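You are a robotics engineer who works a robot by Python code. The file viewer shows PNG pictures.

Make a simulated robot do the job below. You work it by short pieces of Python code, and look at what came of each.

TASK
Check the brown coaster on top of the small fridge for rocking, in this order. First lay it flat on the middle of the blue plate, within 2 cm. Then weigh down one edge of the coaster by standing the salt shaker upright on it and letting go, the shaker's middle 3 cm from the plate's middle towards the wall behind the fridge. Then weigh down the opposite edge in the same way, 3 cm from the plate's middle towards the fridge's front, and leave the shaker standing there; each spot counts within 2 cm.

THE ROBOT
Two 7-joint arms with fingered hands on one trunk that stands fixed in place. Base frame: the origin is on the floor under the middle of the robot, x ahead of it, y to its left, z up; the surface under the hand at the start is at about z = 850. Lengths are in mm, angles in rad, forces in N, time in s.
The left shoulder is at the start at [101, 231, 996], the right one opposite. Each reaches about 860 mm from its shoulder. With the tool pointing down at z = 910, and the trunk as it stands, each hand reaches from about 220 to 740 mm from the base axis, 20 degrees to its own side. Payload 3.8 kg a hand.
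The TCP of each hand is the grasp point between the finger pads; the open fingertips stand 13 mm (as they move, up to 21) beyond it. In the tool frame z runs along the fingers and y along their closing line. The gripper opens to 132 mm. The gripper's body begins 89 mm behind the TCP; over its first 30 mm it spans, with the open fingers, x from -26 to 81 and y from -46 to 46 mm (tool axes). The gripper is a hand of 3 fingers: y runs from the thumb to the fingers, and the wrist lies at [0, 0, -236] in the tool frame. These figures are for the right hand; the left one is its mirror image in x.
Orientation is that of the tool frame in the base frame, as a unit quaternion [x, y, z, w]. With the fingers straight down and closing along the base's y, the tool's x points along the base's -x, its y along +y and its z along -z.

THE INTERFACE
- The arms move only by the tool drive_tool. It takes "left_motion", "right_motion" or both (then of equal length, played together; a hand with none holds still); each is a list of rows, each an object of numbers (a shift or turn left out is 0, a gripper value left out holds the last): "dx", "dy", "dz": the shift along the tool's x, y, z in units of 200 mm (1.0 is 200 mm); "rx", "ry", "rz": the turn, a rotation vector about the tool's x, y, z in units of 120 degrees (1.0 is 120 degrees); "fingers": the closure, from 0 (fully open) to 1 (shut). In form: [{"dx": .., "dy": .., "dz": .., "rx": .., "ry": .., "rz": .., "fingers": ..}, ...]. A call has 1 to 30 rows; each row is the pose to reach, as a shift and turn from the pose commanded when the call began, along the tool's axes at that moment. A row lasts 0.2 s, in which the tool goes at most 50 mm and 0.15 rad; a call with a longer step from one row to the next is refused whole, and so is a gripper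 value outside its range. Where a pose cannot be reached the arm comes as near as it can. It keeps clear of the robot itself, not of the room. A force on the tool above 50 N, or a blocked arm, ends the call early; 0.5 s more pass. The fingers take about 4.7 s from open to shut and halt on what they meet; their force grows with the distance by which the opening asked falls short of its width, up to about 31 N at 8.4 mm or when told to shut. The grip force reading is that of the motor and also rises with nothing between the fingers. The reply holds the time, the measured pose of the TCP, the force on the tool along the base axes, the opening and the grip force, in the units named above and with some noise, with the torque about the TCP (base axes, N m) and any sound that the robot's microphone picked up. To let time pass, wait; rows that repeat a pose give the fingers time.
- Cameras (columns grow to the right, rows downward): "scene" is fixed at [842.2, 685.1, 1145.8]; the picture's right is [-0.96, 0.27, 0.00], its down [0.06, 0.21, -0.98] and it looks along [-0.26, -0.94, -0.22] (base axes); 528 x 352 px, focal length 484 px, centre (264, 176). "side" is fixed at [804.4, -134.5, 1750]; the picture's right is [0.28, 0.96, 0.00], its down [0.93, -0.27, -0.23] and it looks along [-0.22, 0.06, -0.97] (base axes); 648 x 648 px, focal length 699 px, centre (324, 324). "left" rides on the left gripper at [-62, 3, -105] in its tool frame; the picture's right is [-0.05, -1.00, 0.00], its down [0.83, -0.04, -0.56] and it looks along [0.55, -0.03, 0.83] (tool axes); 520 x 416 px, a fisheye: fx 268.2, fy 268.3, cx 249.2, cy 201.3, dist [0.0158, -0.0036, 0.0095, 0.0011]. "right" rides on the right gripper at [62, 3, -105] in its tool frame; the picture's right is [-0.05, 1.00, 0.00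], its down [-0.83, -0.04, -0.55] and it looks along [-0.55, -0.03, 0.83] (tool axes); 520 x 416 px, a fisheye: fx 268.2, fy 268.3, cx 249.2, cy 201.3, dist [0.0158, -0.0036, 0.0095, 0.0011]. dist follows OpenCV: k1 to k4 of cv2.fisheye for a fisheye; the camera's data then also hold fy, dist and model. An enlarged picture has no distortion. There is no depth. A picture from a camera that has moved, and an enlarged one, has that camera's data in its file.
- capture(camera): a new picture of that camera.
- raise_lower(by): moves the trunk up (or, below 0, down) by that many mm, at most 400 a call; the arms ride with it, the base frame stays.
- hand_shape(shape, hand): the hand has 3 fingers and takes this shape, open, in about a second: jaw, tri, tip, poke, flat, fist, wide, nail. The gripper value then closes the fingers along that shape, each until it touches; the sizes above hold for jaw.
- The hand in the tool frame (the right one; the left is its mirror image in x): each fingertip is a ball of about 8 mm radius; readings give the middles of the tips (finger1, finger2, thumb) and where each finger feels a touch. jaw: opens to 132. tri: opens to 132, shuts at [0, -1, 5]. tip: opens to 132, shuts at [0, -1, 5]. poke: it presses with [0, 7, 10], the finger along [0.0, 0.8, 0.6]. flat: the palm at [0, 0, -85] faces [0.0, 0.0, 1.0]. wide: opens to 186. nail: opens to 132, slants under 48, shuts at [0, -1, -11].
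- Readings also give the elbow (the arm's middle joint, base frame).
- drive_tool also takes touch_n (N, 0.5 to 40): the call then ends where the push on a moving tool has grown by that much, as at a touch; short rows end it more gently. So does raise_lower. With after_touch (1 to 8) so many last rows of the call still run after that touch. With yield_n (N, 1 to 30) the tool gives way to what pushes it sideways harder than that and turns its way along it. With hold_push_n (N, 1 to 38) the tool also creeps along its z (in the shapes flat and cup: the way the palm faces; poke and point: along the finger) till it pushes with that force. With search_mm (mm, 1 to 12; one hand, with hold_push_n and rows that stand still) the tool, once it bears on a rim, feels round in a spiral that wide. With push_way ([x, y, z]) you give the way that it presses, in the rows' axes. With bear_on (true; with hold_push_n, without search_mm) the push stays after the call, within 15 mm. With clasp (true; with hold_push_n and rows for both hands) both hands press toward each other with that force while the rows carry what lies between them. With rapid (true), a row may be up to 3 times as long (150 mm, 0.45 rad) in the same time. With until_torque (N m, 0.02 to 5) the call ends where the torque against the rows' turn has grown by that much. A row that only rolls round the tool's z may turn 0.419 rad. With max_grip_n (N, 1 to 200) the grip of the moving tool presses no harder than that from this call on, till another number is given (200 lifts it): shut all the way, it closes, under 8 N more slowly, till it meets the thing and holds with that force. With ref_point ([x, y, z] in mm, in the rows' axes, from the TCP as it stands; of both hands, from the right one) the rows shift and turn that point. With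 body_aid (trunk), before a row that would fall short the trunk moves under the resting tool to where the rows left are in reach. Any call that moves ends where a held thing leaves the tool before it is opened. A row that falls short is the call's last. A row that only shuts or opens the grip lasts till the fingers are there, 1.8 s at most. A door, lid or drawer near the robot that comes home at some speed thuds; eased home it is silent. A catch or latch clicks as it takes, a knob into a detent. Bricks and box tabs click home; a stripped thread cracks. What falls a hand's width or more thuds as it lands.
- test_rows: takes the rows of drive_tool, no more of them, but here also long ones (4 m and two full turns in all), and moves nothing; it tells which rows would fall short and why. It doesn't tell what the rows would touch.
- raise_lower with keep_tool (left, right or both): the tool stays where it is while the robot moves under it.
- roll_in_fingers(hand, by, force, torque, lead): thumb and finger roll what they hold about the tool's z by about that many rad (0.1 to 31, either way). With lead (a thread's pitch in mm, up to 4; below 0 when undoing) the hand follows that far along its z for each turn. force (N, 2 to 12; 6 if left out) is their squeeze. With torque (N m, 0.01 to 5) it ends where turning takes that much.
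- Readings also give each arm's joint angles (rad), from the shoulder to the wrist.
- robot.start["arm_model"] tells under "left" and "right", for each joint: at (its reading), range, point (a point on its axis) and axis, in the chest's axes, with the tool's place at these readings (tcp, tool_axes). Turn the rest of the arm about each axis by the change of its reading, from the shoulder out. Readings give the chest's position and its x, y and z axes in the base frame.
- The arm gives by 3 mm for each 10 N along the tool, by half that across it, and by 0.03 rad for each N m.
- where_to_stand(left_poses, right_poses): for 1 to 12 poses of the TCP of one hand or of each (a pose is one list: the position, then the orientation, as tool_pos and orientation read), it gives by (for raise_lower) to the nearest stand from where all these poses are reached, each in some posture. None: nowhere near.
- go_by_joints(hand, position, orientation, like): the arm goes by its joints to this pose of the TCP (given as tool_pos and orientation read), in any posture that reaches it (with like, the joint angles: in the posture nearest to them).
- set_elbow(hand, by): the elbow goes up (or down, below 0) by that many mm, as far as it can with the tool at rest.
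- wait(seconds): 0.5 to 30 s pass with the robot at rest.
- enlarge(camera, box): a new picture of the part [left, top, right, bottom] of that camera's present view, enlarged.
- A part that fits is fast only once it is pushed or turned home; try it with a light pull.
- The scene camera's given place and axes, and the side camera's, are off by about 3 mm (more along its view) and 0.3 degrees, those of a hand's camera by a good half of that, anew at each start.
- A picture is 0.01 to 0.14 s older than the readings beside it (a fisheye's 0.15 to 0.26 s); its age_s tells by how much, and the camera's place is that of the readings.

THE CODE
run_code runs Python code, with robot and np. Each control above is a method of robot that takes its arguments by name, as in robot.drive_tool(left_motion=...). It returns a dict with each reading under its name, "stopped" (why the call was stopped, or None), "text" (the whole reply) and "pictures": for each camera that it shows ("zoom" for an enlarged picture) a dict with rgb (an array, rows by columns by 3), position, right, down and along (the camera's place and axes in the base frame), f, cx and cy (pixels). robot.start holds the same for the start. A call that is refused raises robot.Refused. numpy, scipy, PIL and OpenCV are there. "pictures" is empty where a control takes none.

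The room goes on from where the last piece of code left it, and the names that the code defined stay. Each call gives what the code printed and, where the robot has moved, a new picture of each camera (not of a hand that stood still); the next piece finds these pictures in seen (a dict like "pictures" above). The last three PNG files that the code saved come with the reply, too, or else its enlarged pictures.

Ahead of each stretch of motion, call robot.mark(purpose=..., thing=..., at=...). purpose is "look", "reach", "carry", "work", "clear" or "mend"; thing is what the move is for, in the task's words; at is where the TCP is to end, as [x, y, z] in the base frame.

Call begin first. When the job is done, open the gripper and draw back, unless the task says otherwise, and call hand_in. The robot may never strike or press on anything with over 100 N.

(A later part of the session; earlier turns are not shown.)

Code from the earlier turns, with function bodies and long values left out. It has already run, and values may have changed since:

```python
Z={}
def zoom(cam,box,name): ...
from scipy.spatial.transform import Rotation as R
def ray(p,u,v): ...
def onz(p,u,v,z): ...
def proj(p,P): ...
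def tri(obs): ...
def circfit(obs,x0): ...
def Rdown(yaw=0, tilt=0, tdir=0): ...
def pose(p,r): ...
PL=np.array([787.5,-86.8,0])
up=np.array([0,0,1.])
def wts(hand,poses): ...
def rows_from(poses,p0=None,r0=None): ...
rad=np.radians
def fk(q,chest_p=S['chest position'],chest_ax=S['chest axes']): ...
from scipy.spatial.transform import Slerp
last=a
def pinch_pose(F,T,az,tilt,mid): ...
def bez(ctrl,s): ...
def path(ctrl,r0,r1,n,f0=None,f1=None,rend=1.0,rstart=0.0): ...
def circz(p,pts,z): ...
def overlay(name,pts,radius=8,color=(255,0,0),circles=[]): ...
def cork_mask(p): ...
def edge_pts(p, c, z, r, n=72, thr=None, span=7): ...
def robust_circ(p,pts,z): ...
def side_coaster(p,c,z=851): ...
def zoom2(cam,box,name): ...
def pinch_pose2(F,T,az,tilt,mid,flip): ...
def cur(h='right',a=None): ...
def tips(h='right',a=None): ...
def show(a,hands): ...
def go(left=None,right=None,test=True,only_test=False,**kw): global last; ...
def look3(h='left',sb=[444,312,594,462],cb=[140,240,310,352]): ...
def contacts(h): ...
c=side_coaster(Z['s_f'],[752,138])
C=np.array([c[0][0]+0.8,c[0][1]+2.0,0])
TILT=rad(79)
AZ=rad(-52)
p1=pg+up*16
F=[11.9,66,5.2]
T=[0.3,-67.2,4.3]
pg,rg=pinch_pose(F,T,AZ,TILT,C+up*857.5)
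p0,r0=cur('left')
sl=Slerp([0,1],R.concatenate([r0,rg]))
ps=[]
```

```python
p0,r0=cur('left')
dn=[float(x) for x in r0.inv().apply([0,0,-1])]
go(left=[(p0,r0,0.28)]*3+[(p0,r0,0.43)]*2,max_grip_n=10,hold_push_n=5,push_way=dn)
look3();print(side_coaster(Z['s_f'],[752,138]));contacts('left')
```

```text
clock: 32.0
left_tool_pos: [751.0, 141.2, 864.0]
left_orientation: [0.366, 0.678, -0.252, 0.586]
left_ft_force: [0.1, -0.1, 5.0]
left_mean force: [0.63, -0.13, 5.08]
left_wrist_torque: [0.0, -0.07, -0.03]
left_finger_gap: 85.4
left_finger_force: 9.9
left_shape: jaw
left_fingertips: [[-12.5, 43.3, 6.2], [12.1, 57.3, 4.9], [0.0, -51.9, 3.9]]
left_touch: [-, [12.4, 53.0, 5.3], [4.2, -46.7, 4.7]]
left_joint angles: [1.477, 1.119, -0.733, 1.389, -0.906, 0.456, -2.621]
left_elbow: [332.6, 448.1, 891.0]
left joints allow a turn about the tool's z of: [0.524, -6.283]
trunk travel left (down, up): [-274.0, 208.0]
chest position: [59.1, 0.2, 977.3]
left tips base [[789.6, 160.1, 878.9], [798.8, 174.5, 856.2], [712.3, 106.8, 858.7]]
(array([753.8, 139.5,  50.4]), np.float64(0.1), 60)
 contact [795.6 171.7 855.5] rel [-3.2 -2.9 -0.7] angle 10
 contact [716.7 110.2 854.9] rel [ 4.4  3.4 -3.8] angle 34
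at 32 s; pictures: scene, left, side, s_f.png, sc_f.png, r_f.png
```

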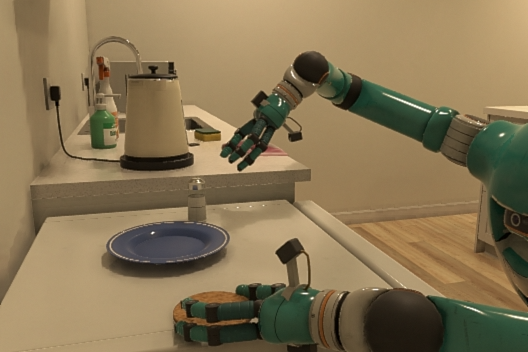

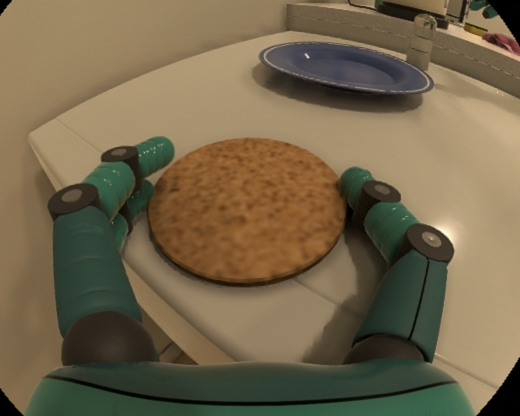

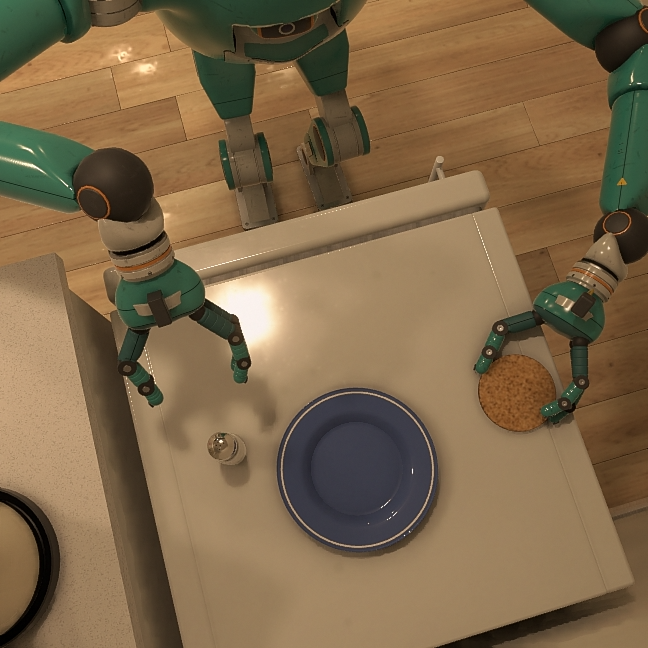

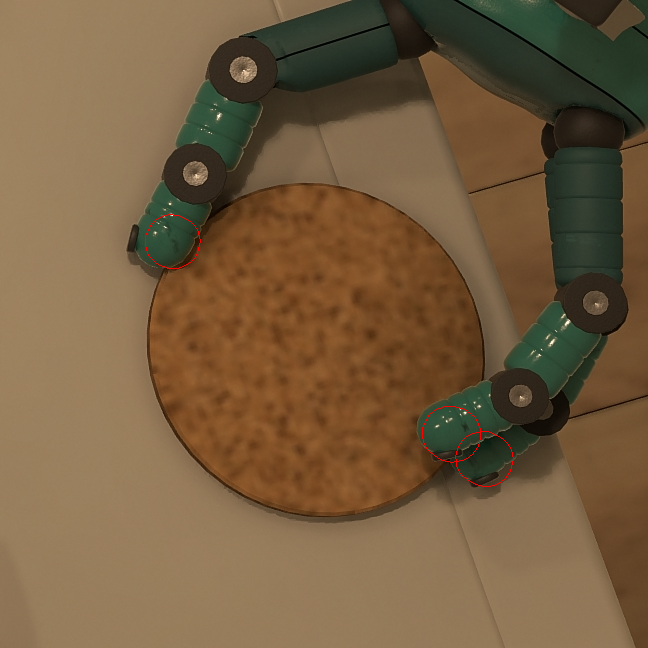

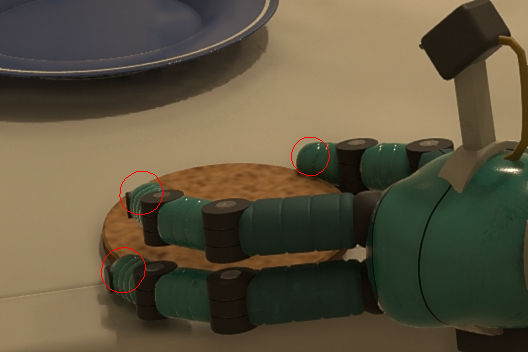

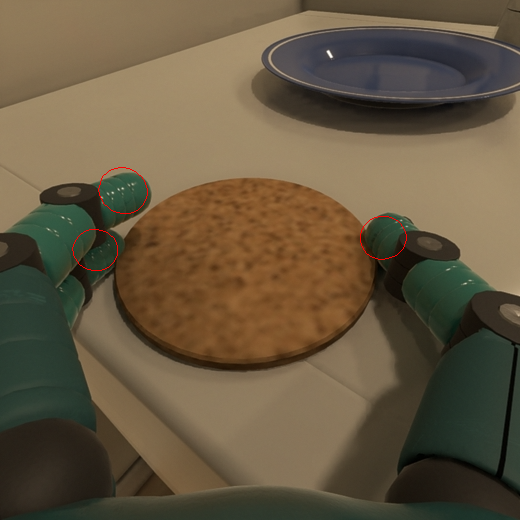

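```python
p0,r0=cur('left');tp=tips('left');piv=tp[1]
ax=np.array([np.cos(AZ),np.sin(AZ),0])
def rolled(a):
    q=R.from_rotvec(ax*a);return piv+q.apply(p0-piv),q*r0
ang=0.033
print('thumb z change',R.from_rotvec(ax*ang).apply(tp[2]-piv)[2]-(tp[2]-piv)[2])
assert R.from_rotvec(ax*ang).apply(tp[2]-piv)[2]<(tp[2]-piv)[2]
dn=[float(x) for x in r0.inv().apply([0,0,-1])]
ps=[(p0,r0,0.24),(*rolled(ang/3),0.24),(*rolled(2*ang/3),0.24),(*rolled(ang),0.24),(*rolled(ang),0.24),(*rolled(ang),0.24),(*rolled(ang),0.43),(*rolled(ang),0.43)]
go(left=ps,max_grip_n=8,hold_push_n=6,push_way=dn)
look3();print(side_coaster(Z['s_f'],[752,138]));contacts('left')
```

```text
thumb z change -3.6255642888495583
clock: 34.9
left_tool_pos: [749.7, 140.7, 863.9]
left_orientation: [0.371, 0.674, -0.246, 0.59]
left_ft_force: [-1.5, -1.8, 5.9]
left_mean force: [-2.06, -0.66, 6.67]
left_wrist_torque: [-0.2, 0.16, -0.03]
left_finger_gap: 87.1
left_finger_force: 8.0
left_shape: jaw
left_fingertips: [[-11.6, 43.7, 6.0], [12.1, 57.3, 5.8], [-0.4, -53.3, 4.1]]
left_touch: [-, [14.5, 51.4, 6.1], [4.3, -51.5, 6.2]]
left_joint angles: [1.471, 1.114, -0.726, 1.395, -0.911, 0.452, -2.637]
left_elbow: [334.4, 451.2, 890.7]
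left joints allow a turn about the tool's z of: [0.524, -6.283]
trunk travel left (down, up): [-274.0, 208.0]
chest position: [59.0, -0.5, 977.6]
left tips base [[788.2, 160.0, 878.8], [798.2, 173.4, 857.1], [710.1, 105.3, 857.9]]
(array([751.5, 137.4,  50.4]), np.float64(0.08), 61)
 contact [793.6 170.1 854.1] rel [-4.5 -3.3 -3. ] angle 28
 contact [712.7 105.7 853.1] rel [ 2.6  0.5 -4.8] angle 61
at 35 s; pictures: scene, left, side, s_f.png, sc_f.png, r_f.png
```

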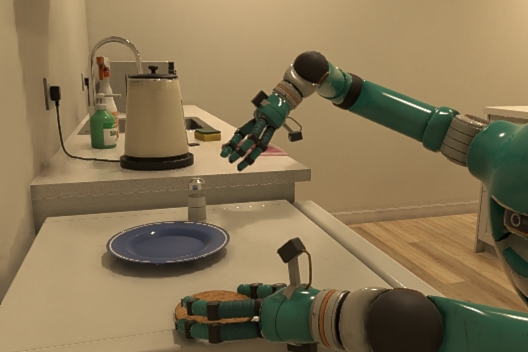

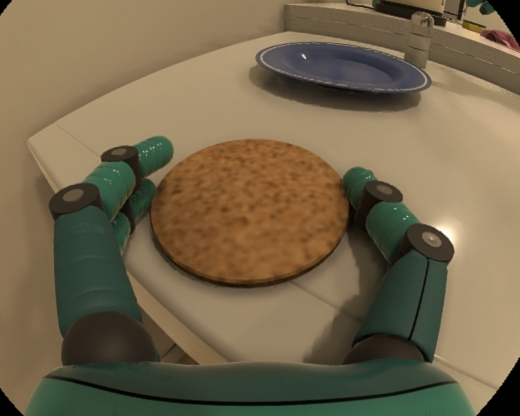

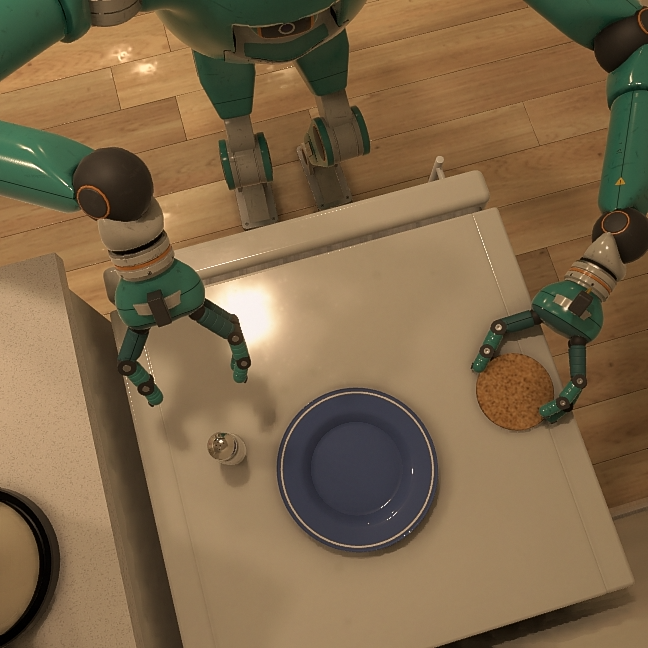

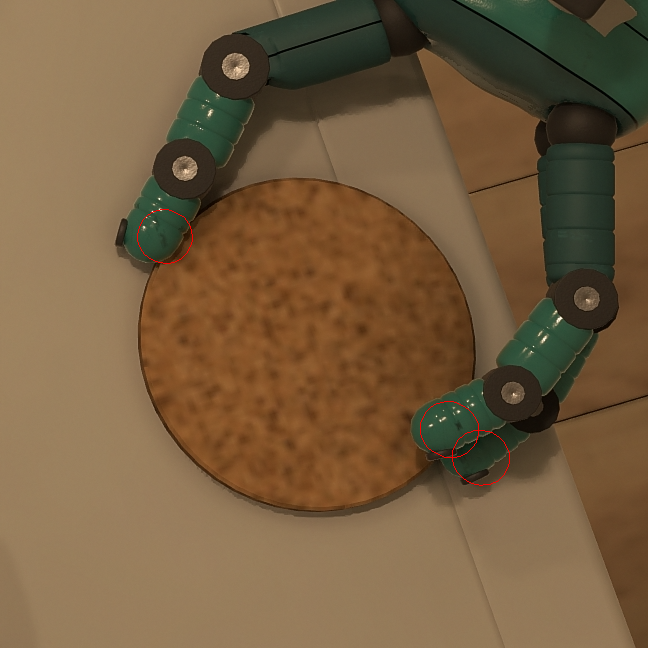

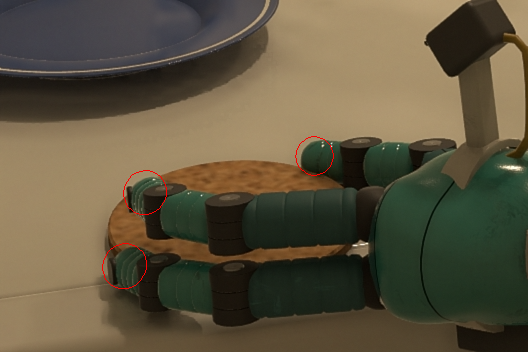

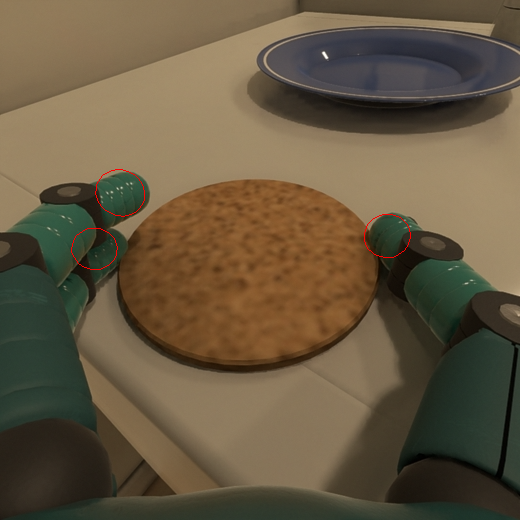

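```python
grasp_state=last;Zg=dict(Z)
robot.mark(purpose='carry',thing='brown coaster',at=[788,-84,872])
p0,r0=cur('left')
go(left=[(p0+up*z,r0) for z in [2,5,9,13,16]])
look3();contacts('left')
```

```text
clock: 36.4
left_tool_pos: [749.1, 141.7, 876.8]
left_orientation: [0.375, 0.674, -0.242, 0.589]
left_ft_force: [0.1, -0.2, -0.5]
left_wrist_torque: [-0.01, 0.02, -0.02]
left_finger_gap: 73.4
left_finger_force: 0.0
left_shape: jaw
left_fingertips: [[-12.3, 44.5, 5.2], [12.7, 44.2, 6.0], [0.4, -45.5, 3.3]]
left_joint angles: [1.503, 1.136, -0.745, 1.407, -0.93, 0.452, -2.597]
left_elbow: [338.0, 450.9, 901.6]
left joints allow a turn about the tool's z of: [0.524, -6.283]
trunk travel left (down, up): [-274.0, 208.0]
chest position: [58.7, -0.2, 976.9]
stopped in row 5 (left hand): the held thing left the tool; the commanded pose is now the measured one
left tips base [[787.8, 161.8, 892.9], [787.4, 166.5, 868.4], [715.2, 111.9, 870.5]]
at 36 s; pictures: scene, left, side, s_f.png, sc_f.png, r_f.png
```

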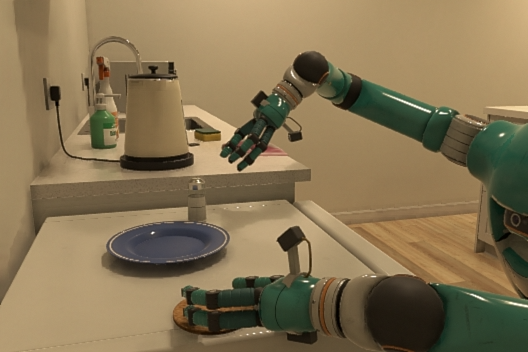

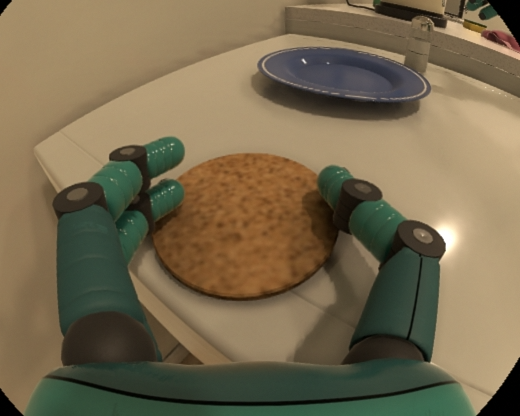

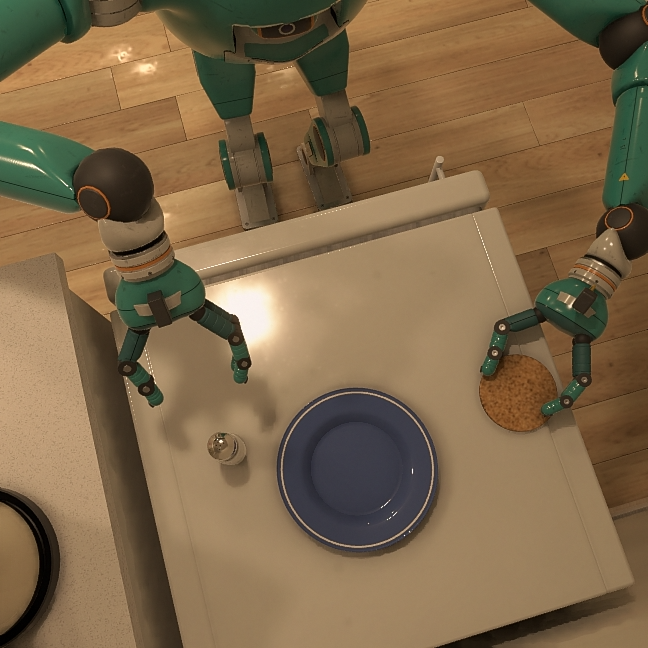

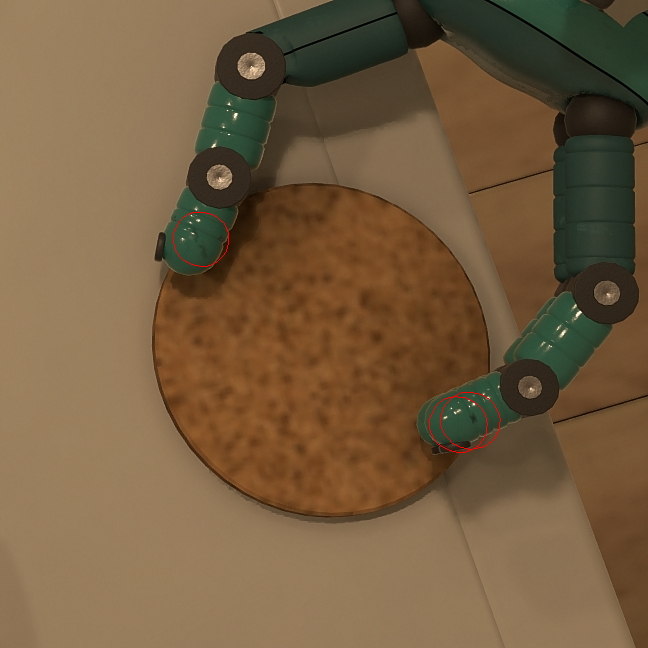

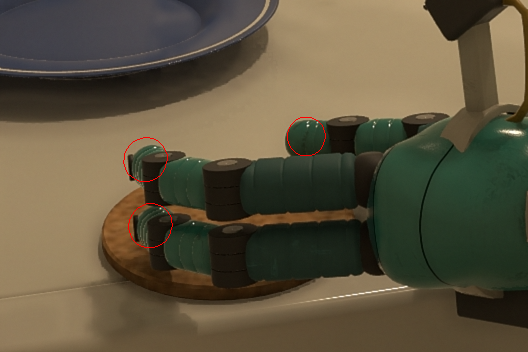

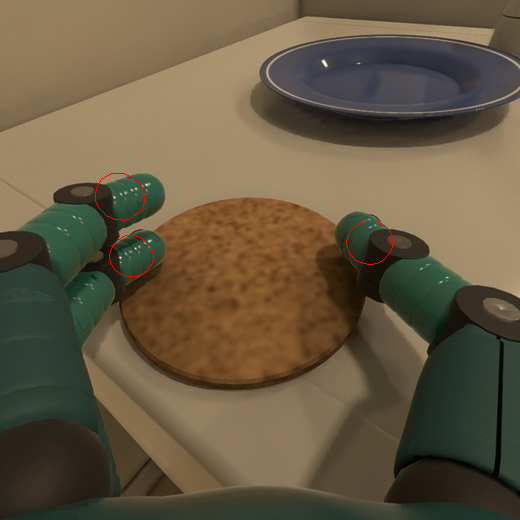

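```python
c=side_coaster(Z['s_f'],[754,140]);print(c)
C=np.array([c[0][0]+0.8,c[0][1]+2.0,0])
def Rflat(az,al):
    # fingers below, thumb on top; z points to azimuth az, al below the horizontal
    z=np.array([np.cos(az)*np.cos(al),np.sin(az)*np.cos(al),-np.sin(al)]);x=np.array([np.sin(az),-np.cos(az),0]);y=np.cross(z,x)
    return R.from_matrix(np.stack([x,y,z],1))
dirv=lambda az:np.array([np.cos(az),np.sin(az),0])
F=[12.2,44.3,5.6];T=[0,-45.5,3.8]
for xf,az in [(715,-75),(690,-80),(690,-86),(670,-86)]:
    Cf=np.array([xf,183.,0])
    pa,ra=pinch_pose(F,T,AZ,rad(70),C+dirv(AZ)*44+up*858.7)
    pb,rb=pinch_pose(F,T,AZ,rad(70),Cf+dirv(AZ)*33+up*858.7)
    rk=Rflat(rad(az),0);pk=Cf+up*853-dirv(rad(az))*40
    rp=Rflat(rad(-30),rad(28));pp=PL+dirv(rad(-30))*53+up*858-rp.apply([0,0,90])
    rq=Rflat(rad(-30),rad(45))
    print(xf,az,end=' ')
    go(left=[(pa,ra),(pb,rb),(pb+up*40,rb),(pk-dirv(rad(az))*45+up*30,rk),(pk-dirv(rad(az))*45,rk),(pk,rk),(pk+up*40,rk),(pp+up*40,rp),(pp,rp),(pp-dirv(rad(-30))*35,rq)],only_test=True)
```

```text
(array([754.2, 141. ,  50.4]), np.float64(0.08), 59)
715 -75 every row is in reach
left fingertips at the last pose, as now bent (base frame): [[717.0, -32.0, 865.0], [705.0, -53.0, 864.0], [766.0, -74.0, 930.0]]
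690 -80 every row is in reach
left fingertips at the last pose, as now bent (base frame): [[717.0, -32.0, 865.0], [705.0, -53.0, 864.0], [766.0, -74.0, 930.0]]
690 -86 left hand would fall short: row 4, 5 (row 4: the arm is stretched; short by 6.0 mm and 0.087 rad; another posture of the arm reaches the last pose; with body_aid the robot looks for a place from which the rows are in reach)
left fingertips at the last pose, as now bent (base frame): [[717.0, -32.0, 865.0], [705.0, -53.0, 864.0], [766.0, -74.0, 930.0]]
670 -86 every row is in reach
left fingertips at the last pose, as now bent (base frame): [[717.0, -32.0, 865.0], [705.0, -53.0, 864.0], [766.0, -74.0, 930.0]]
at 36 s; pictures: scene, side
```

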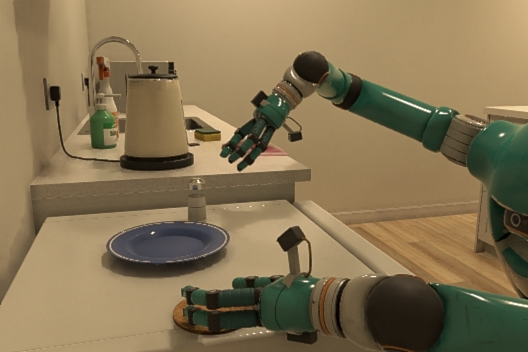

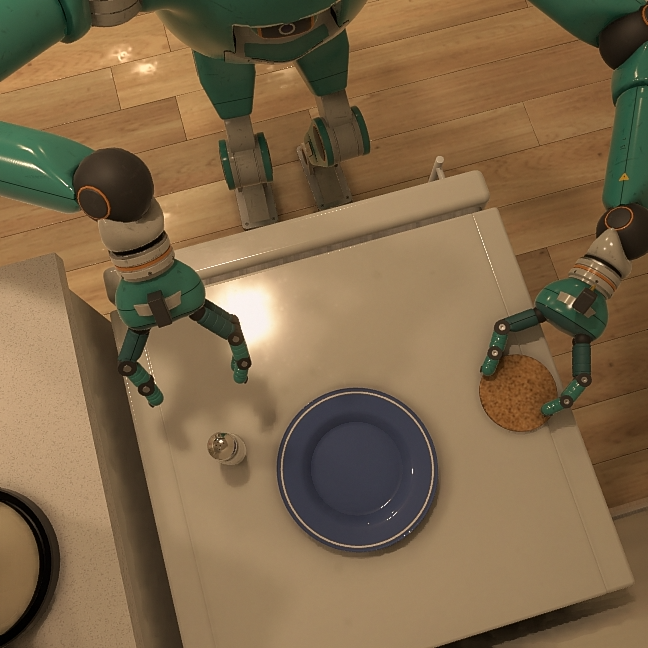

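```python
TILT=rad(68);AZ=rad(-50)
F=[12.2,44.3,5.6];T=[0.8,-45.5,3.8]
pa,ra=pinch_pose(F,T,AZ,TILT,C+dirv(AZ)*45+up*859.2)
robot.mark(purpose='mend',thing='brown coaster',at=[float(x) for x in np.round(pa)])
p0,r0=cur('left')
ps=path([p0,p0+(pa-p0)*[.3,.3,0]+up*10,pa+up*28,pa+up*5],r0,ra,10,rend=0.6)
ps+=[(pa+up*2.5,ra),(pa+up*1,ra),(pa,ra)]
go(left=ps)
look3();print(side_coaster(Z['s_f'],[754,141]));contacts('left')
```

```text
clock: 39.2
left_tool_pos: [784.1, 109.1, 867.0]
left_orientation: [0.392, 0.729, -0.198, 0.525]
left_ft_force: [0.2, 0.0, 0.1]
left_wrist_torque: [-0.01, -0.01, -0.04]
left_finger_gap: 75.1
left_finger_force: 0.1
left_shape: jaw
left_fingertips: [[-11.7, 46.0, 5.2], [11.1, 45.2, 5.2], [0.1, -46.9, 3.5]]
left_joint angles: [1.782, 1.075, -1.031, 1.265, -1.141, 0.501, -2.3]
left_elbow: [374.7, 414.5, 946.0]
left joints allow a turn about the tool's z of: [0.698, -6.283]
trunk travel left (down, up): [-274.0, 208.0]
chest position: [58.7, -0.2, 976.9]
left tips base [[824.8, 129.5, 881.5], [820.9, 137.3, 860.4], [749.7, 77.9, 859.8]]
(array([754.2, 141. ,  50.4]), np.float64(0.18), 34)
at 39 s; pictures: scene, left, side, s_f.png, sc_f.png, r_f.png
```

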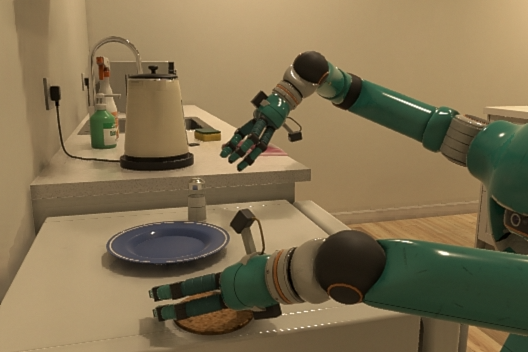

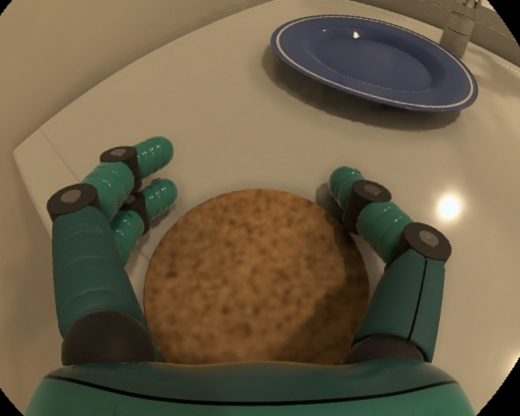

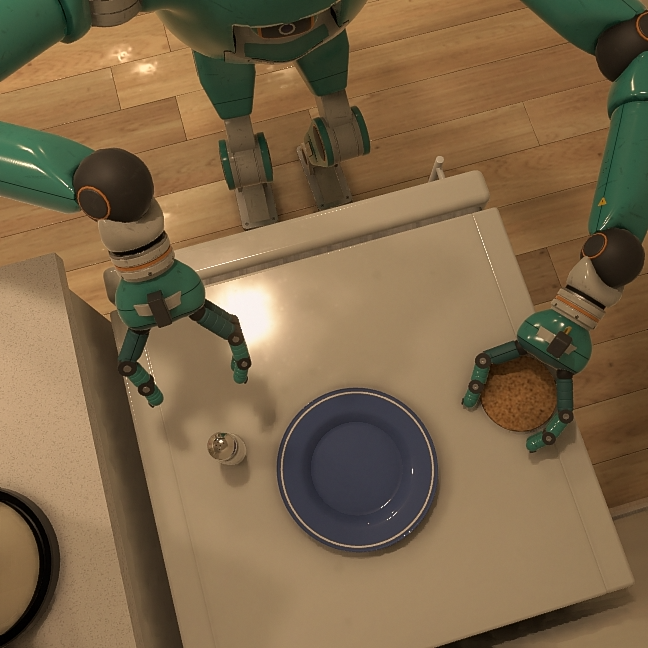

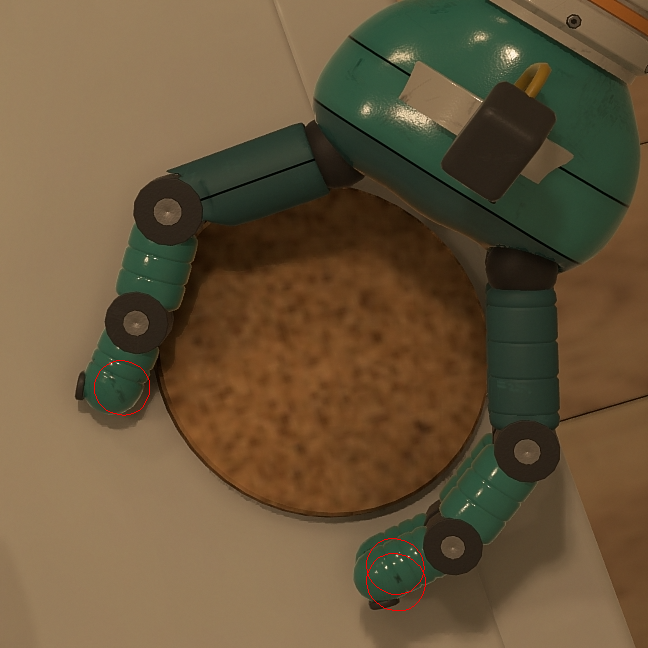

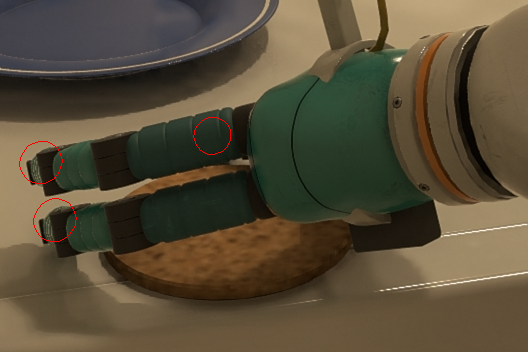

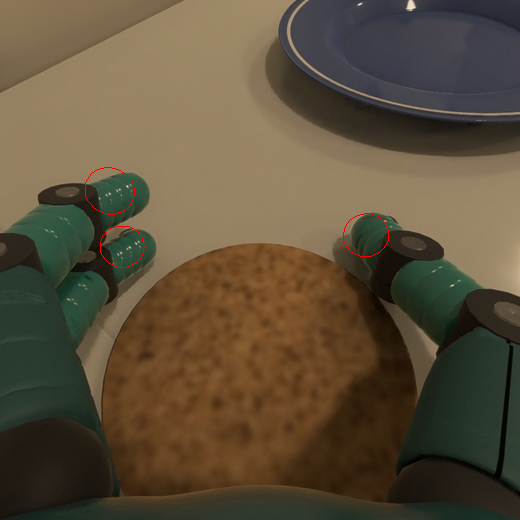

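```python
Cf=np.array([682.,182.,0])
p0,r0=cur('left');tp=tips('left');mid=(tp[1]+tp[2])/2
m1=C+dirv(AZ)*35+up*858.8; m2=Cf+dirv(AZ)*33+up*858.8
pb=p0+m2-mid
robot.mark(purpose='work',thing='brown coaster',at=[float(x) for x in np.round(pb)])
go(left=path([p0,p0+m1-mid-up*0.6,p0+m1-mid+(m2-m1)*0.1-up*0.3,pb],r0,r0,15))
look3(sb=[440,265,600,425],cb=[190,240,360,352]);print(side_coaster(Z['s_f'],[682,180]));contacts('left')
```

```text
clock: 42.7
left_tool_pos: [699.7, 158.1, 865.8]
left_orientation: [0.39, 0.729, -0.197, 0.526]
left_ft_force: [1.0, 1.1, 3.1]
left_wrist_torque: [-0.11, 0.07, 0.01]
left_finger_gap: 77.0
left_finger_force: 0.0
left_shape: jaw
left_fingertips: [[-11.7, 46.0, 5.2], [11.1, 45.2, 5.2], [0.0, -45.5, 4.2]]
left_touch: [-, -, [5.0, -51.0, 13.7]]
left_joint angles: [1.663, 1.386, -1.051, 1.67, -1.147, 0.363, -2.176]
left_elbow: [308.6, 489.0, 969.6]
left joints allow a turn about the tool's z of: [0.873, -6.283]
trunk travel left (down, up): [-274.0, 208.0]
chest position: [59.7, 1.0, 978.1]
left tips base [[740.3, 178.7, 880.3], [736.4, 186.4, 859.2], [666.9, 127.1, 858.6]]
(array([680.8, 180.8,  50.5]), np.float64(0.1), 37)
 contact [667.8 118.8 849.9] rel [ 0.9 -8.2 -8.8] angle 47
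at 43 s; pictures: scene, left, side, s_f.png, sc_f.png, r_f.png
```

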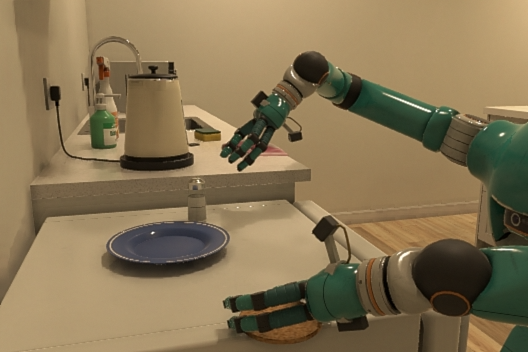

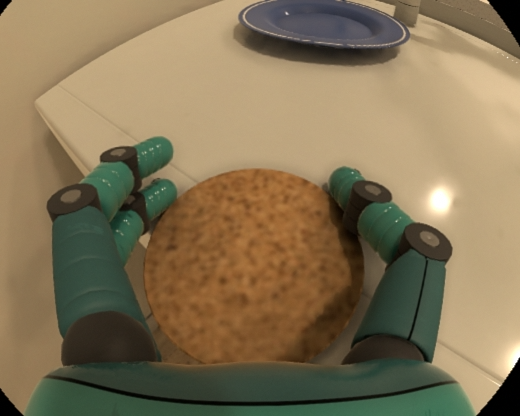

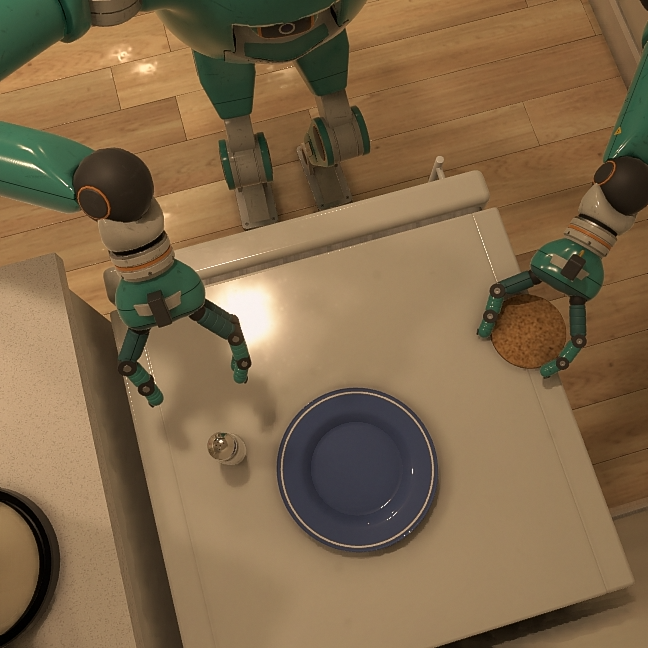

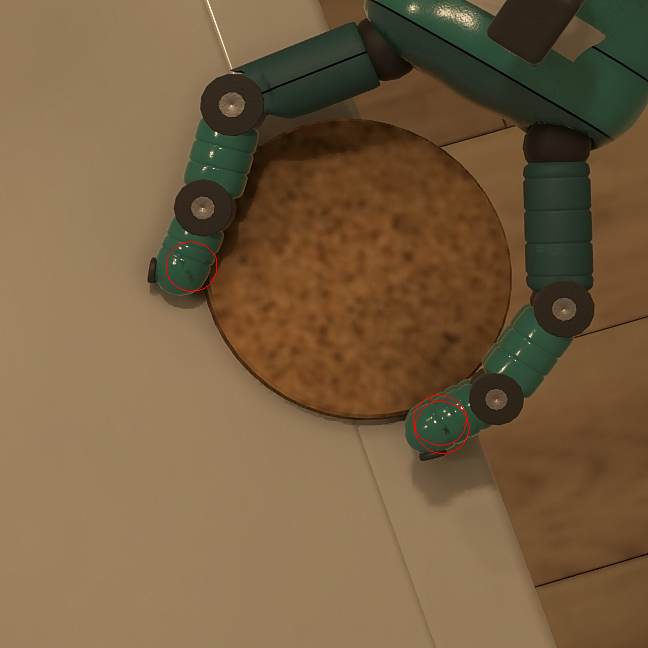

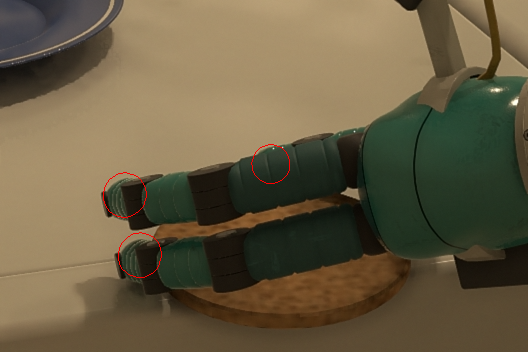

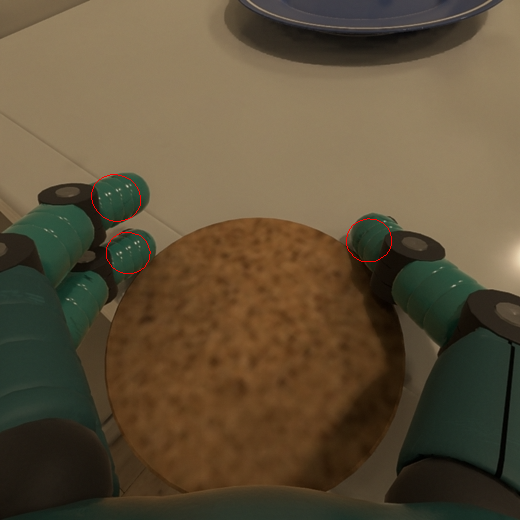

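```python
Cf=np.array([681.5,183.,0]);AZK=rad(-80)
rk=Rflat(AZK,0);pk=Cf+up*854-dirv(AZK)*40
pre=pk-dirv(AZK)*42
p0,r0=cur('left')
from scipy.interpolate import PchipInterpolator
sm=lambda t:(lambda t:t*t*(3-2*t))(min(max(t,0),1))
kn=[0,2,5,10,15,20,23]
P=np.array([p0,p0+up*8+dirv(AZ)*2,p0+up*36-dirv(AZ)*3,[682,215,922],pre+up*48+dirv(AZK)*2,pre+up*3,pre+dirv(AZK)*7])
sp=PchipInterpolator(kn,P,axis=0);sl=Slerp([0,1],R.concatenate([r0,rk]))
ps=[(sp(i),sl(sm((i-2)/21)),0.43+(0.70-0.43)*sm((i-3)/10)) for i in range(1,24)]
def hand_pts(f):
    g=66*(1-f)+8.5
    pts=[]
    for x,s in[(12,1),(-12,1),(0,-1)]:
        pts+=[(x,s*g,5,12),(x,s*(g+10),-9,12),(x,s*(g*0.55+37),-36,14)]
    pts+=[(40,0,-110,8),(40,0,-130,8),(-68,0,-110,20),(0,22,-110,30),(0,-22,-110,30),(0,0,-236,45)]
    return np.array(pts)
def clear_edge(p,r,f):
    H=hand_pts(f);W=p+r.apply(H[:,:3])
    dfr=np.hypot(np.maximum(W[:,1]-203,0),np.maximum(W[:,2]-850,0))-H[:,3]
    dco=np.hypot(np.maximum(np.hypot(*(W[:,:2]-Cf[:2]).T)-50,0),np.maximum(abs(W[:,2]-853)-3,0))-H[:,3]
    return round(dfr.min()),round(dco.min())
print([clear_edge(*q) for q in ps])
print(max((ps[i+1][1]*ps[i][1].inv()).magnitude() for i in range(len(ps)-1)))
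go(left=ps,only_test=True)
```

```text
[(-1, -3), (4, 1), (12, 7), (22, 16), (28, 22), (31, 25), (33, 27), (36, 29), (39, 30), (42, 29), (44, 27), (47, 25), (51, 24), (54, 25), (53, 23), (49, 20), (47, 18), (45, 19), (44, 22), (43, 24), (41, 24), (38, 22), (35, 20)]
0.12114485455511045
every row is in reach
left fingertips at the last pose, as now bent (base frame): [[682.0, 254.0, 808.0], [659.0, 249.0, 808.0], [671.0, 253.0, 900.0]]
at 43 s; pictures: scene, side
```

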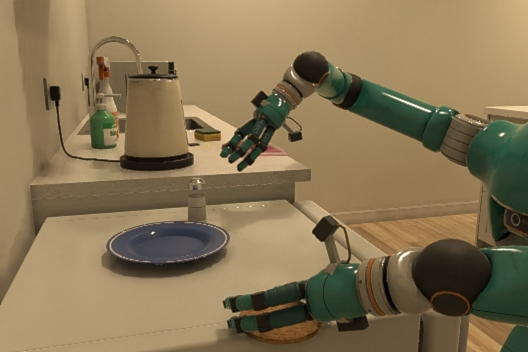

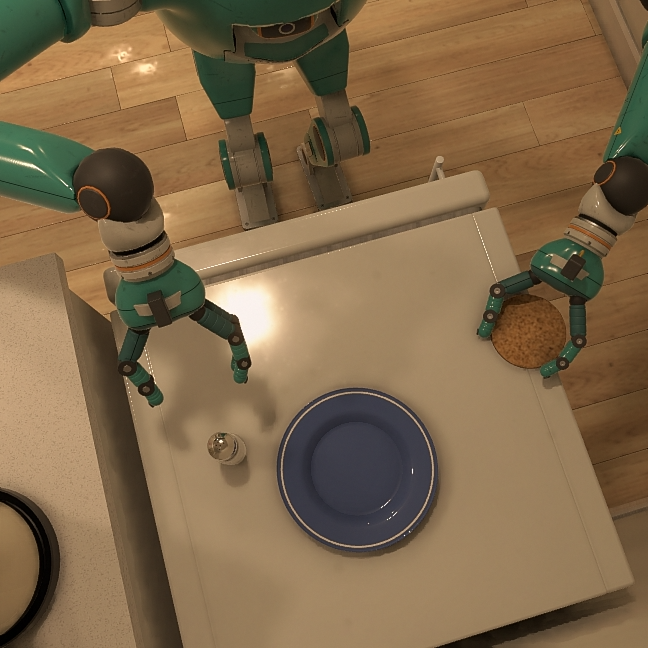

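```python
robot.mark(purpose='reach',thing='brown coaster',at=[float(x) for x in np.round(pk)])
go(left=ps)
look3(sb=[475,250,645,420],cb=[215,240,385,352]);print(side_coaster(Z['s_f'],[682,180]));contacts('left')
```

```text
clock: 47.6
left_tool_pos: [669.4, 255.7, 852.4]
left_orientation: [-0.063, 0.707, -0.702, 0.062]
left_ft_force: [0.3, -0.4, 0.5]
left_wrist_torque: [-0.03, 0.0, -0.04]
left_finger_gap: 40.3
left_finger_force: 0.0
left_shape: jaw
left_fingertips: [[-12.3, 28.1, 4.7], [12.0, 28.2, 4.9], [0.1, -29.5, 4.1]]
left_joint angles: [1.515, 1.152, -0.873, 0.812, -0.154, 1.417, -1.707]
left_elbow: [335.5, 452.5, 902.7]
left joints allow a turn about the tool's z of: [1.396, -5.061]
trunk travel left (down, up): [-274.0, 208.0]
chest position: [59.4, 0.6, 976.5]
left tips base [[682.3, 253.4, 824.3], [658.4, 249.0, 824.2], [670.1, 251.4, 881.9]]
(array([680.8, 181.1,  50.4]), np.float64(0.14), 61)
at 48 s; pictures: scene, left, side, s_f.png, sc_f.png, r_f.png
```

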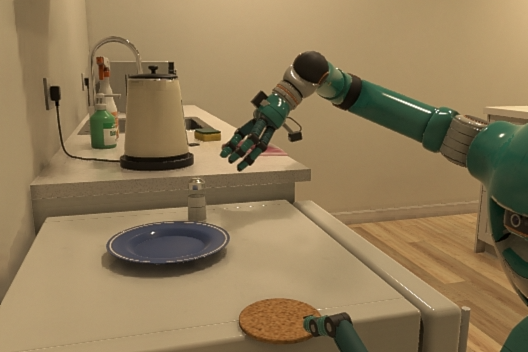

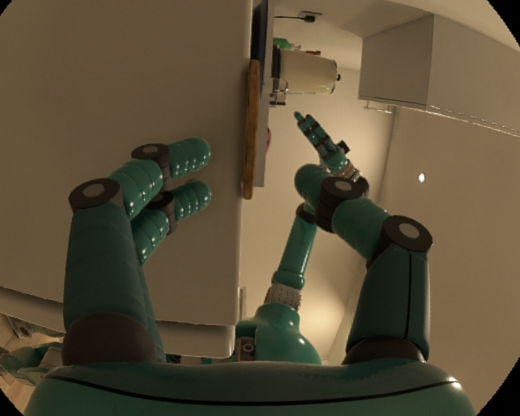

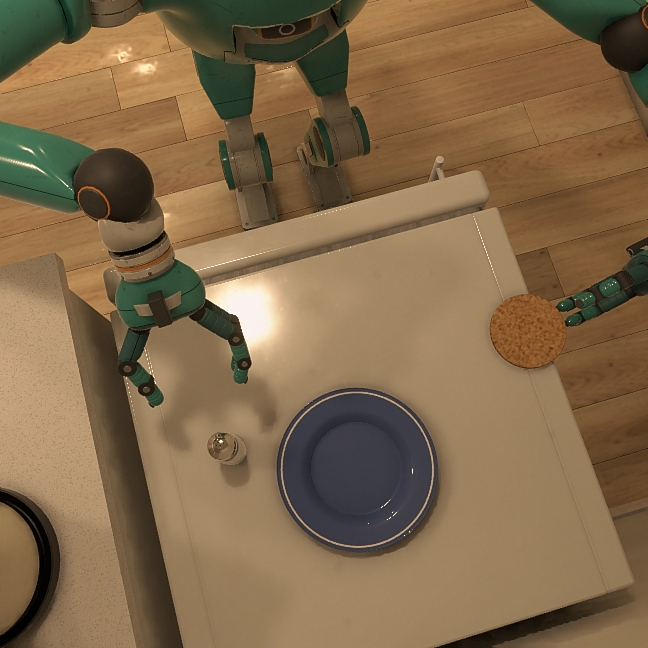

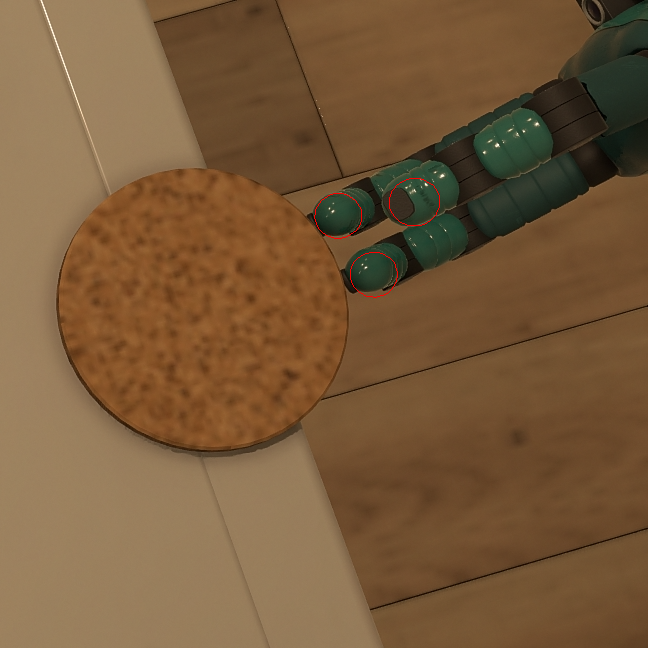

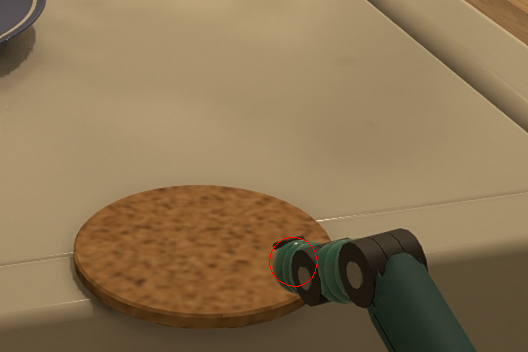

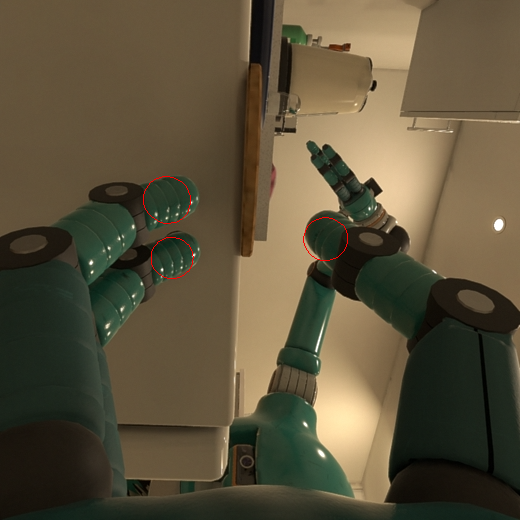

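```python
p0,r0=cur('left');p1=p0+dirv(AZK)*32.5+up*0.4
robot.mark(purpose='reach',thing='brown coaster',at=[float(x) for x in np.round(p1)])
a=go(left=path([p0,p1],r0,r0,7,0.70,0.84),touch_n=4)
print(side_coaster(zoom2('side',[475,250,645,420],'s_f'),[682,180]))
p2,r2=cur('left')
if a['stopped'] is None and abs(p2[2]-853)<2:
    go(left=[(p2,r2,1.0)]*2,max_grip_n=14)
look3(sb=[475,250,645,420],cb=[215,240,385,352]);print(side_coaster(Z['s_f'],[682,180]));contacts('left')
```

```text
clock: 49.7
left_tool_pos: [675.1, 224.3, 854.5]
left_orientation: [-0.063, 0.707, -0.701, 0.063]
left_ft_force: [-0.1, 0.1, 0.8]
left_wrist_torque: [-0.04, -0.01, -0.01]
left_finger_gap: 23.7
left_finger_force: 0.1
left_shape: jaw
left_fingertips: [[-12.7, 19.7, 4.4], [12.6, 18.6, 5.4], [0.0, -17.5, 3.2]]
left_joint angles: [1.517, 1.134, -0.869, 0.888, -0.169, 1.325, -1.695]
left_elbow: [337.5, 449.4, 898.2]
left joints allow a turn about the tool's z of: [1.396, -5.061]
trunk travel left (down, up): [-274.0, 208.0]
chest position: [59.3, 0.7, 976.6]
left tips base [[688.4, 222.4, 834.8], [663.6, 216.9, 835.8], [675.7, 221.0, 872.0]]
(array([680.8, 181. ,  50.4]), np.float64(0.13), 56)
clock: 51.3
left_tool_pos: [675.0, 224.5, 854.4]
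left_orientation: [-0.063, 0.708, -0.701, 0.063]
left_ft_force: [-0.5, 0.3, -0.2]
left_mean force: [-0.06, -0.04, -0.02]
left_wrist_torque: [0.0, -0.01, 0.0]
left_finger_gap: 2.9
left_finger_force: 13.8
left_shape: jaw
left_fingertips: [[-10.9, 8.9, 4.9], [11.7, 10.4, 5.1], [-0.2, -7.2, 4.4]]
left_touch: [[-10.8, 3.7, 5.3], [12.4, 3.3, 5.3], [0.4, -2.1, 3.9]]
left_joint angles: [1.517, 1.134, -0.869, 0.888, -0.169, 1.326, -1.695]
left_elbow: [337.5, 449.4, 898.2]
left joints allow a turn about the tool's z of: [1.396, -5.061]
trunk travel left (down, up): [-274.0, 208.0]
chest position: [59.4, 0.7, 976.5]
left tips base [[686.6, 221.7, 845.5], [664.4, 217.5, 843.9], [676.0, 220.1, 861.6]]
(array([680.7, 182.4,  50.4]), np.float64(0.06), 56)
 contact [686.6 221.2 850.7] rel [-0.  -0.5  5.2] angle -85
 contact [663.7 217.1 851. ] rel [-0.6 -0.4  7.1] angle -84
 contact [675.3 220.6 856.5] rel [-0.7  0.4 -5.1] angle 81
at 51 s; pictures: scene, left, side, s_f.png, sc_f.png, r_f.png
```

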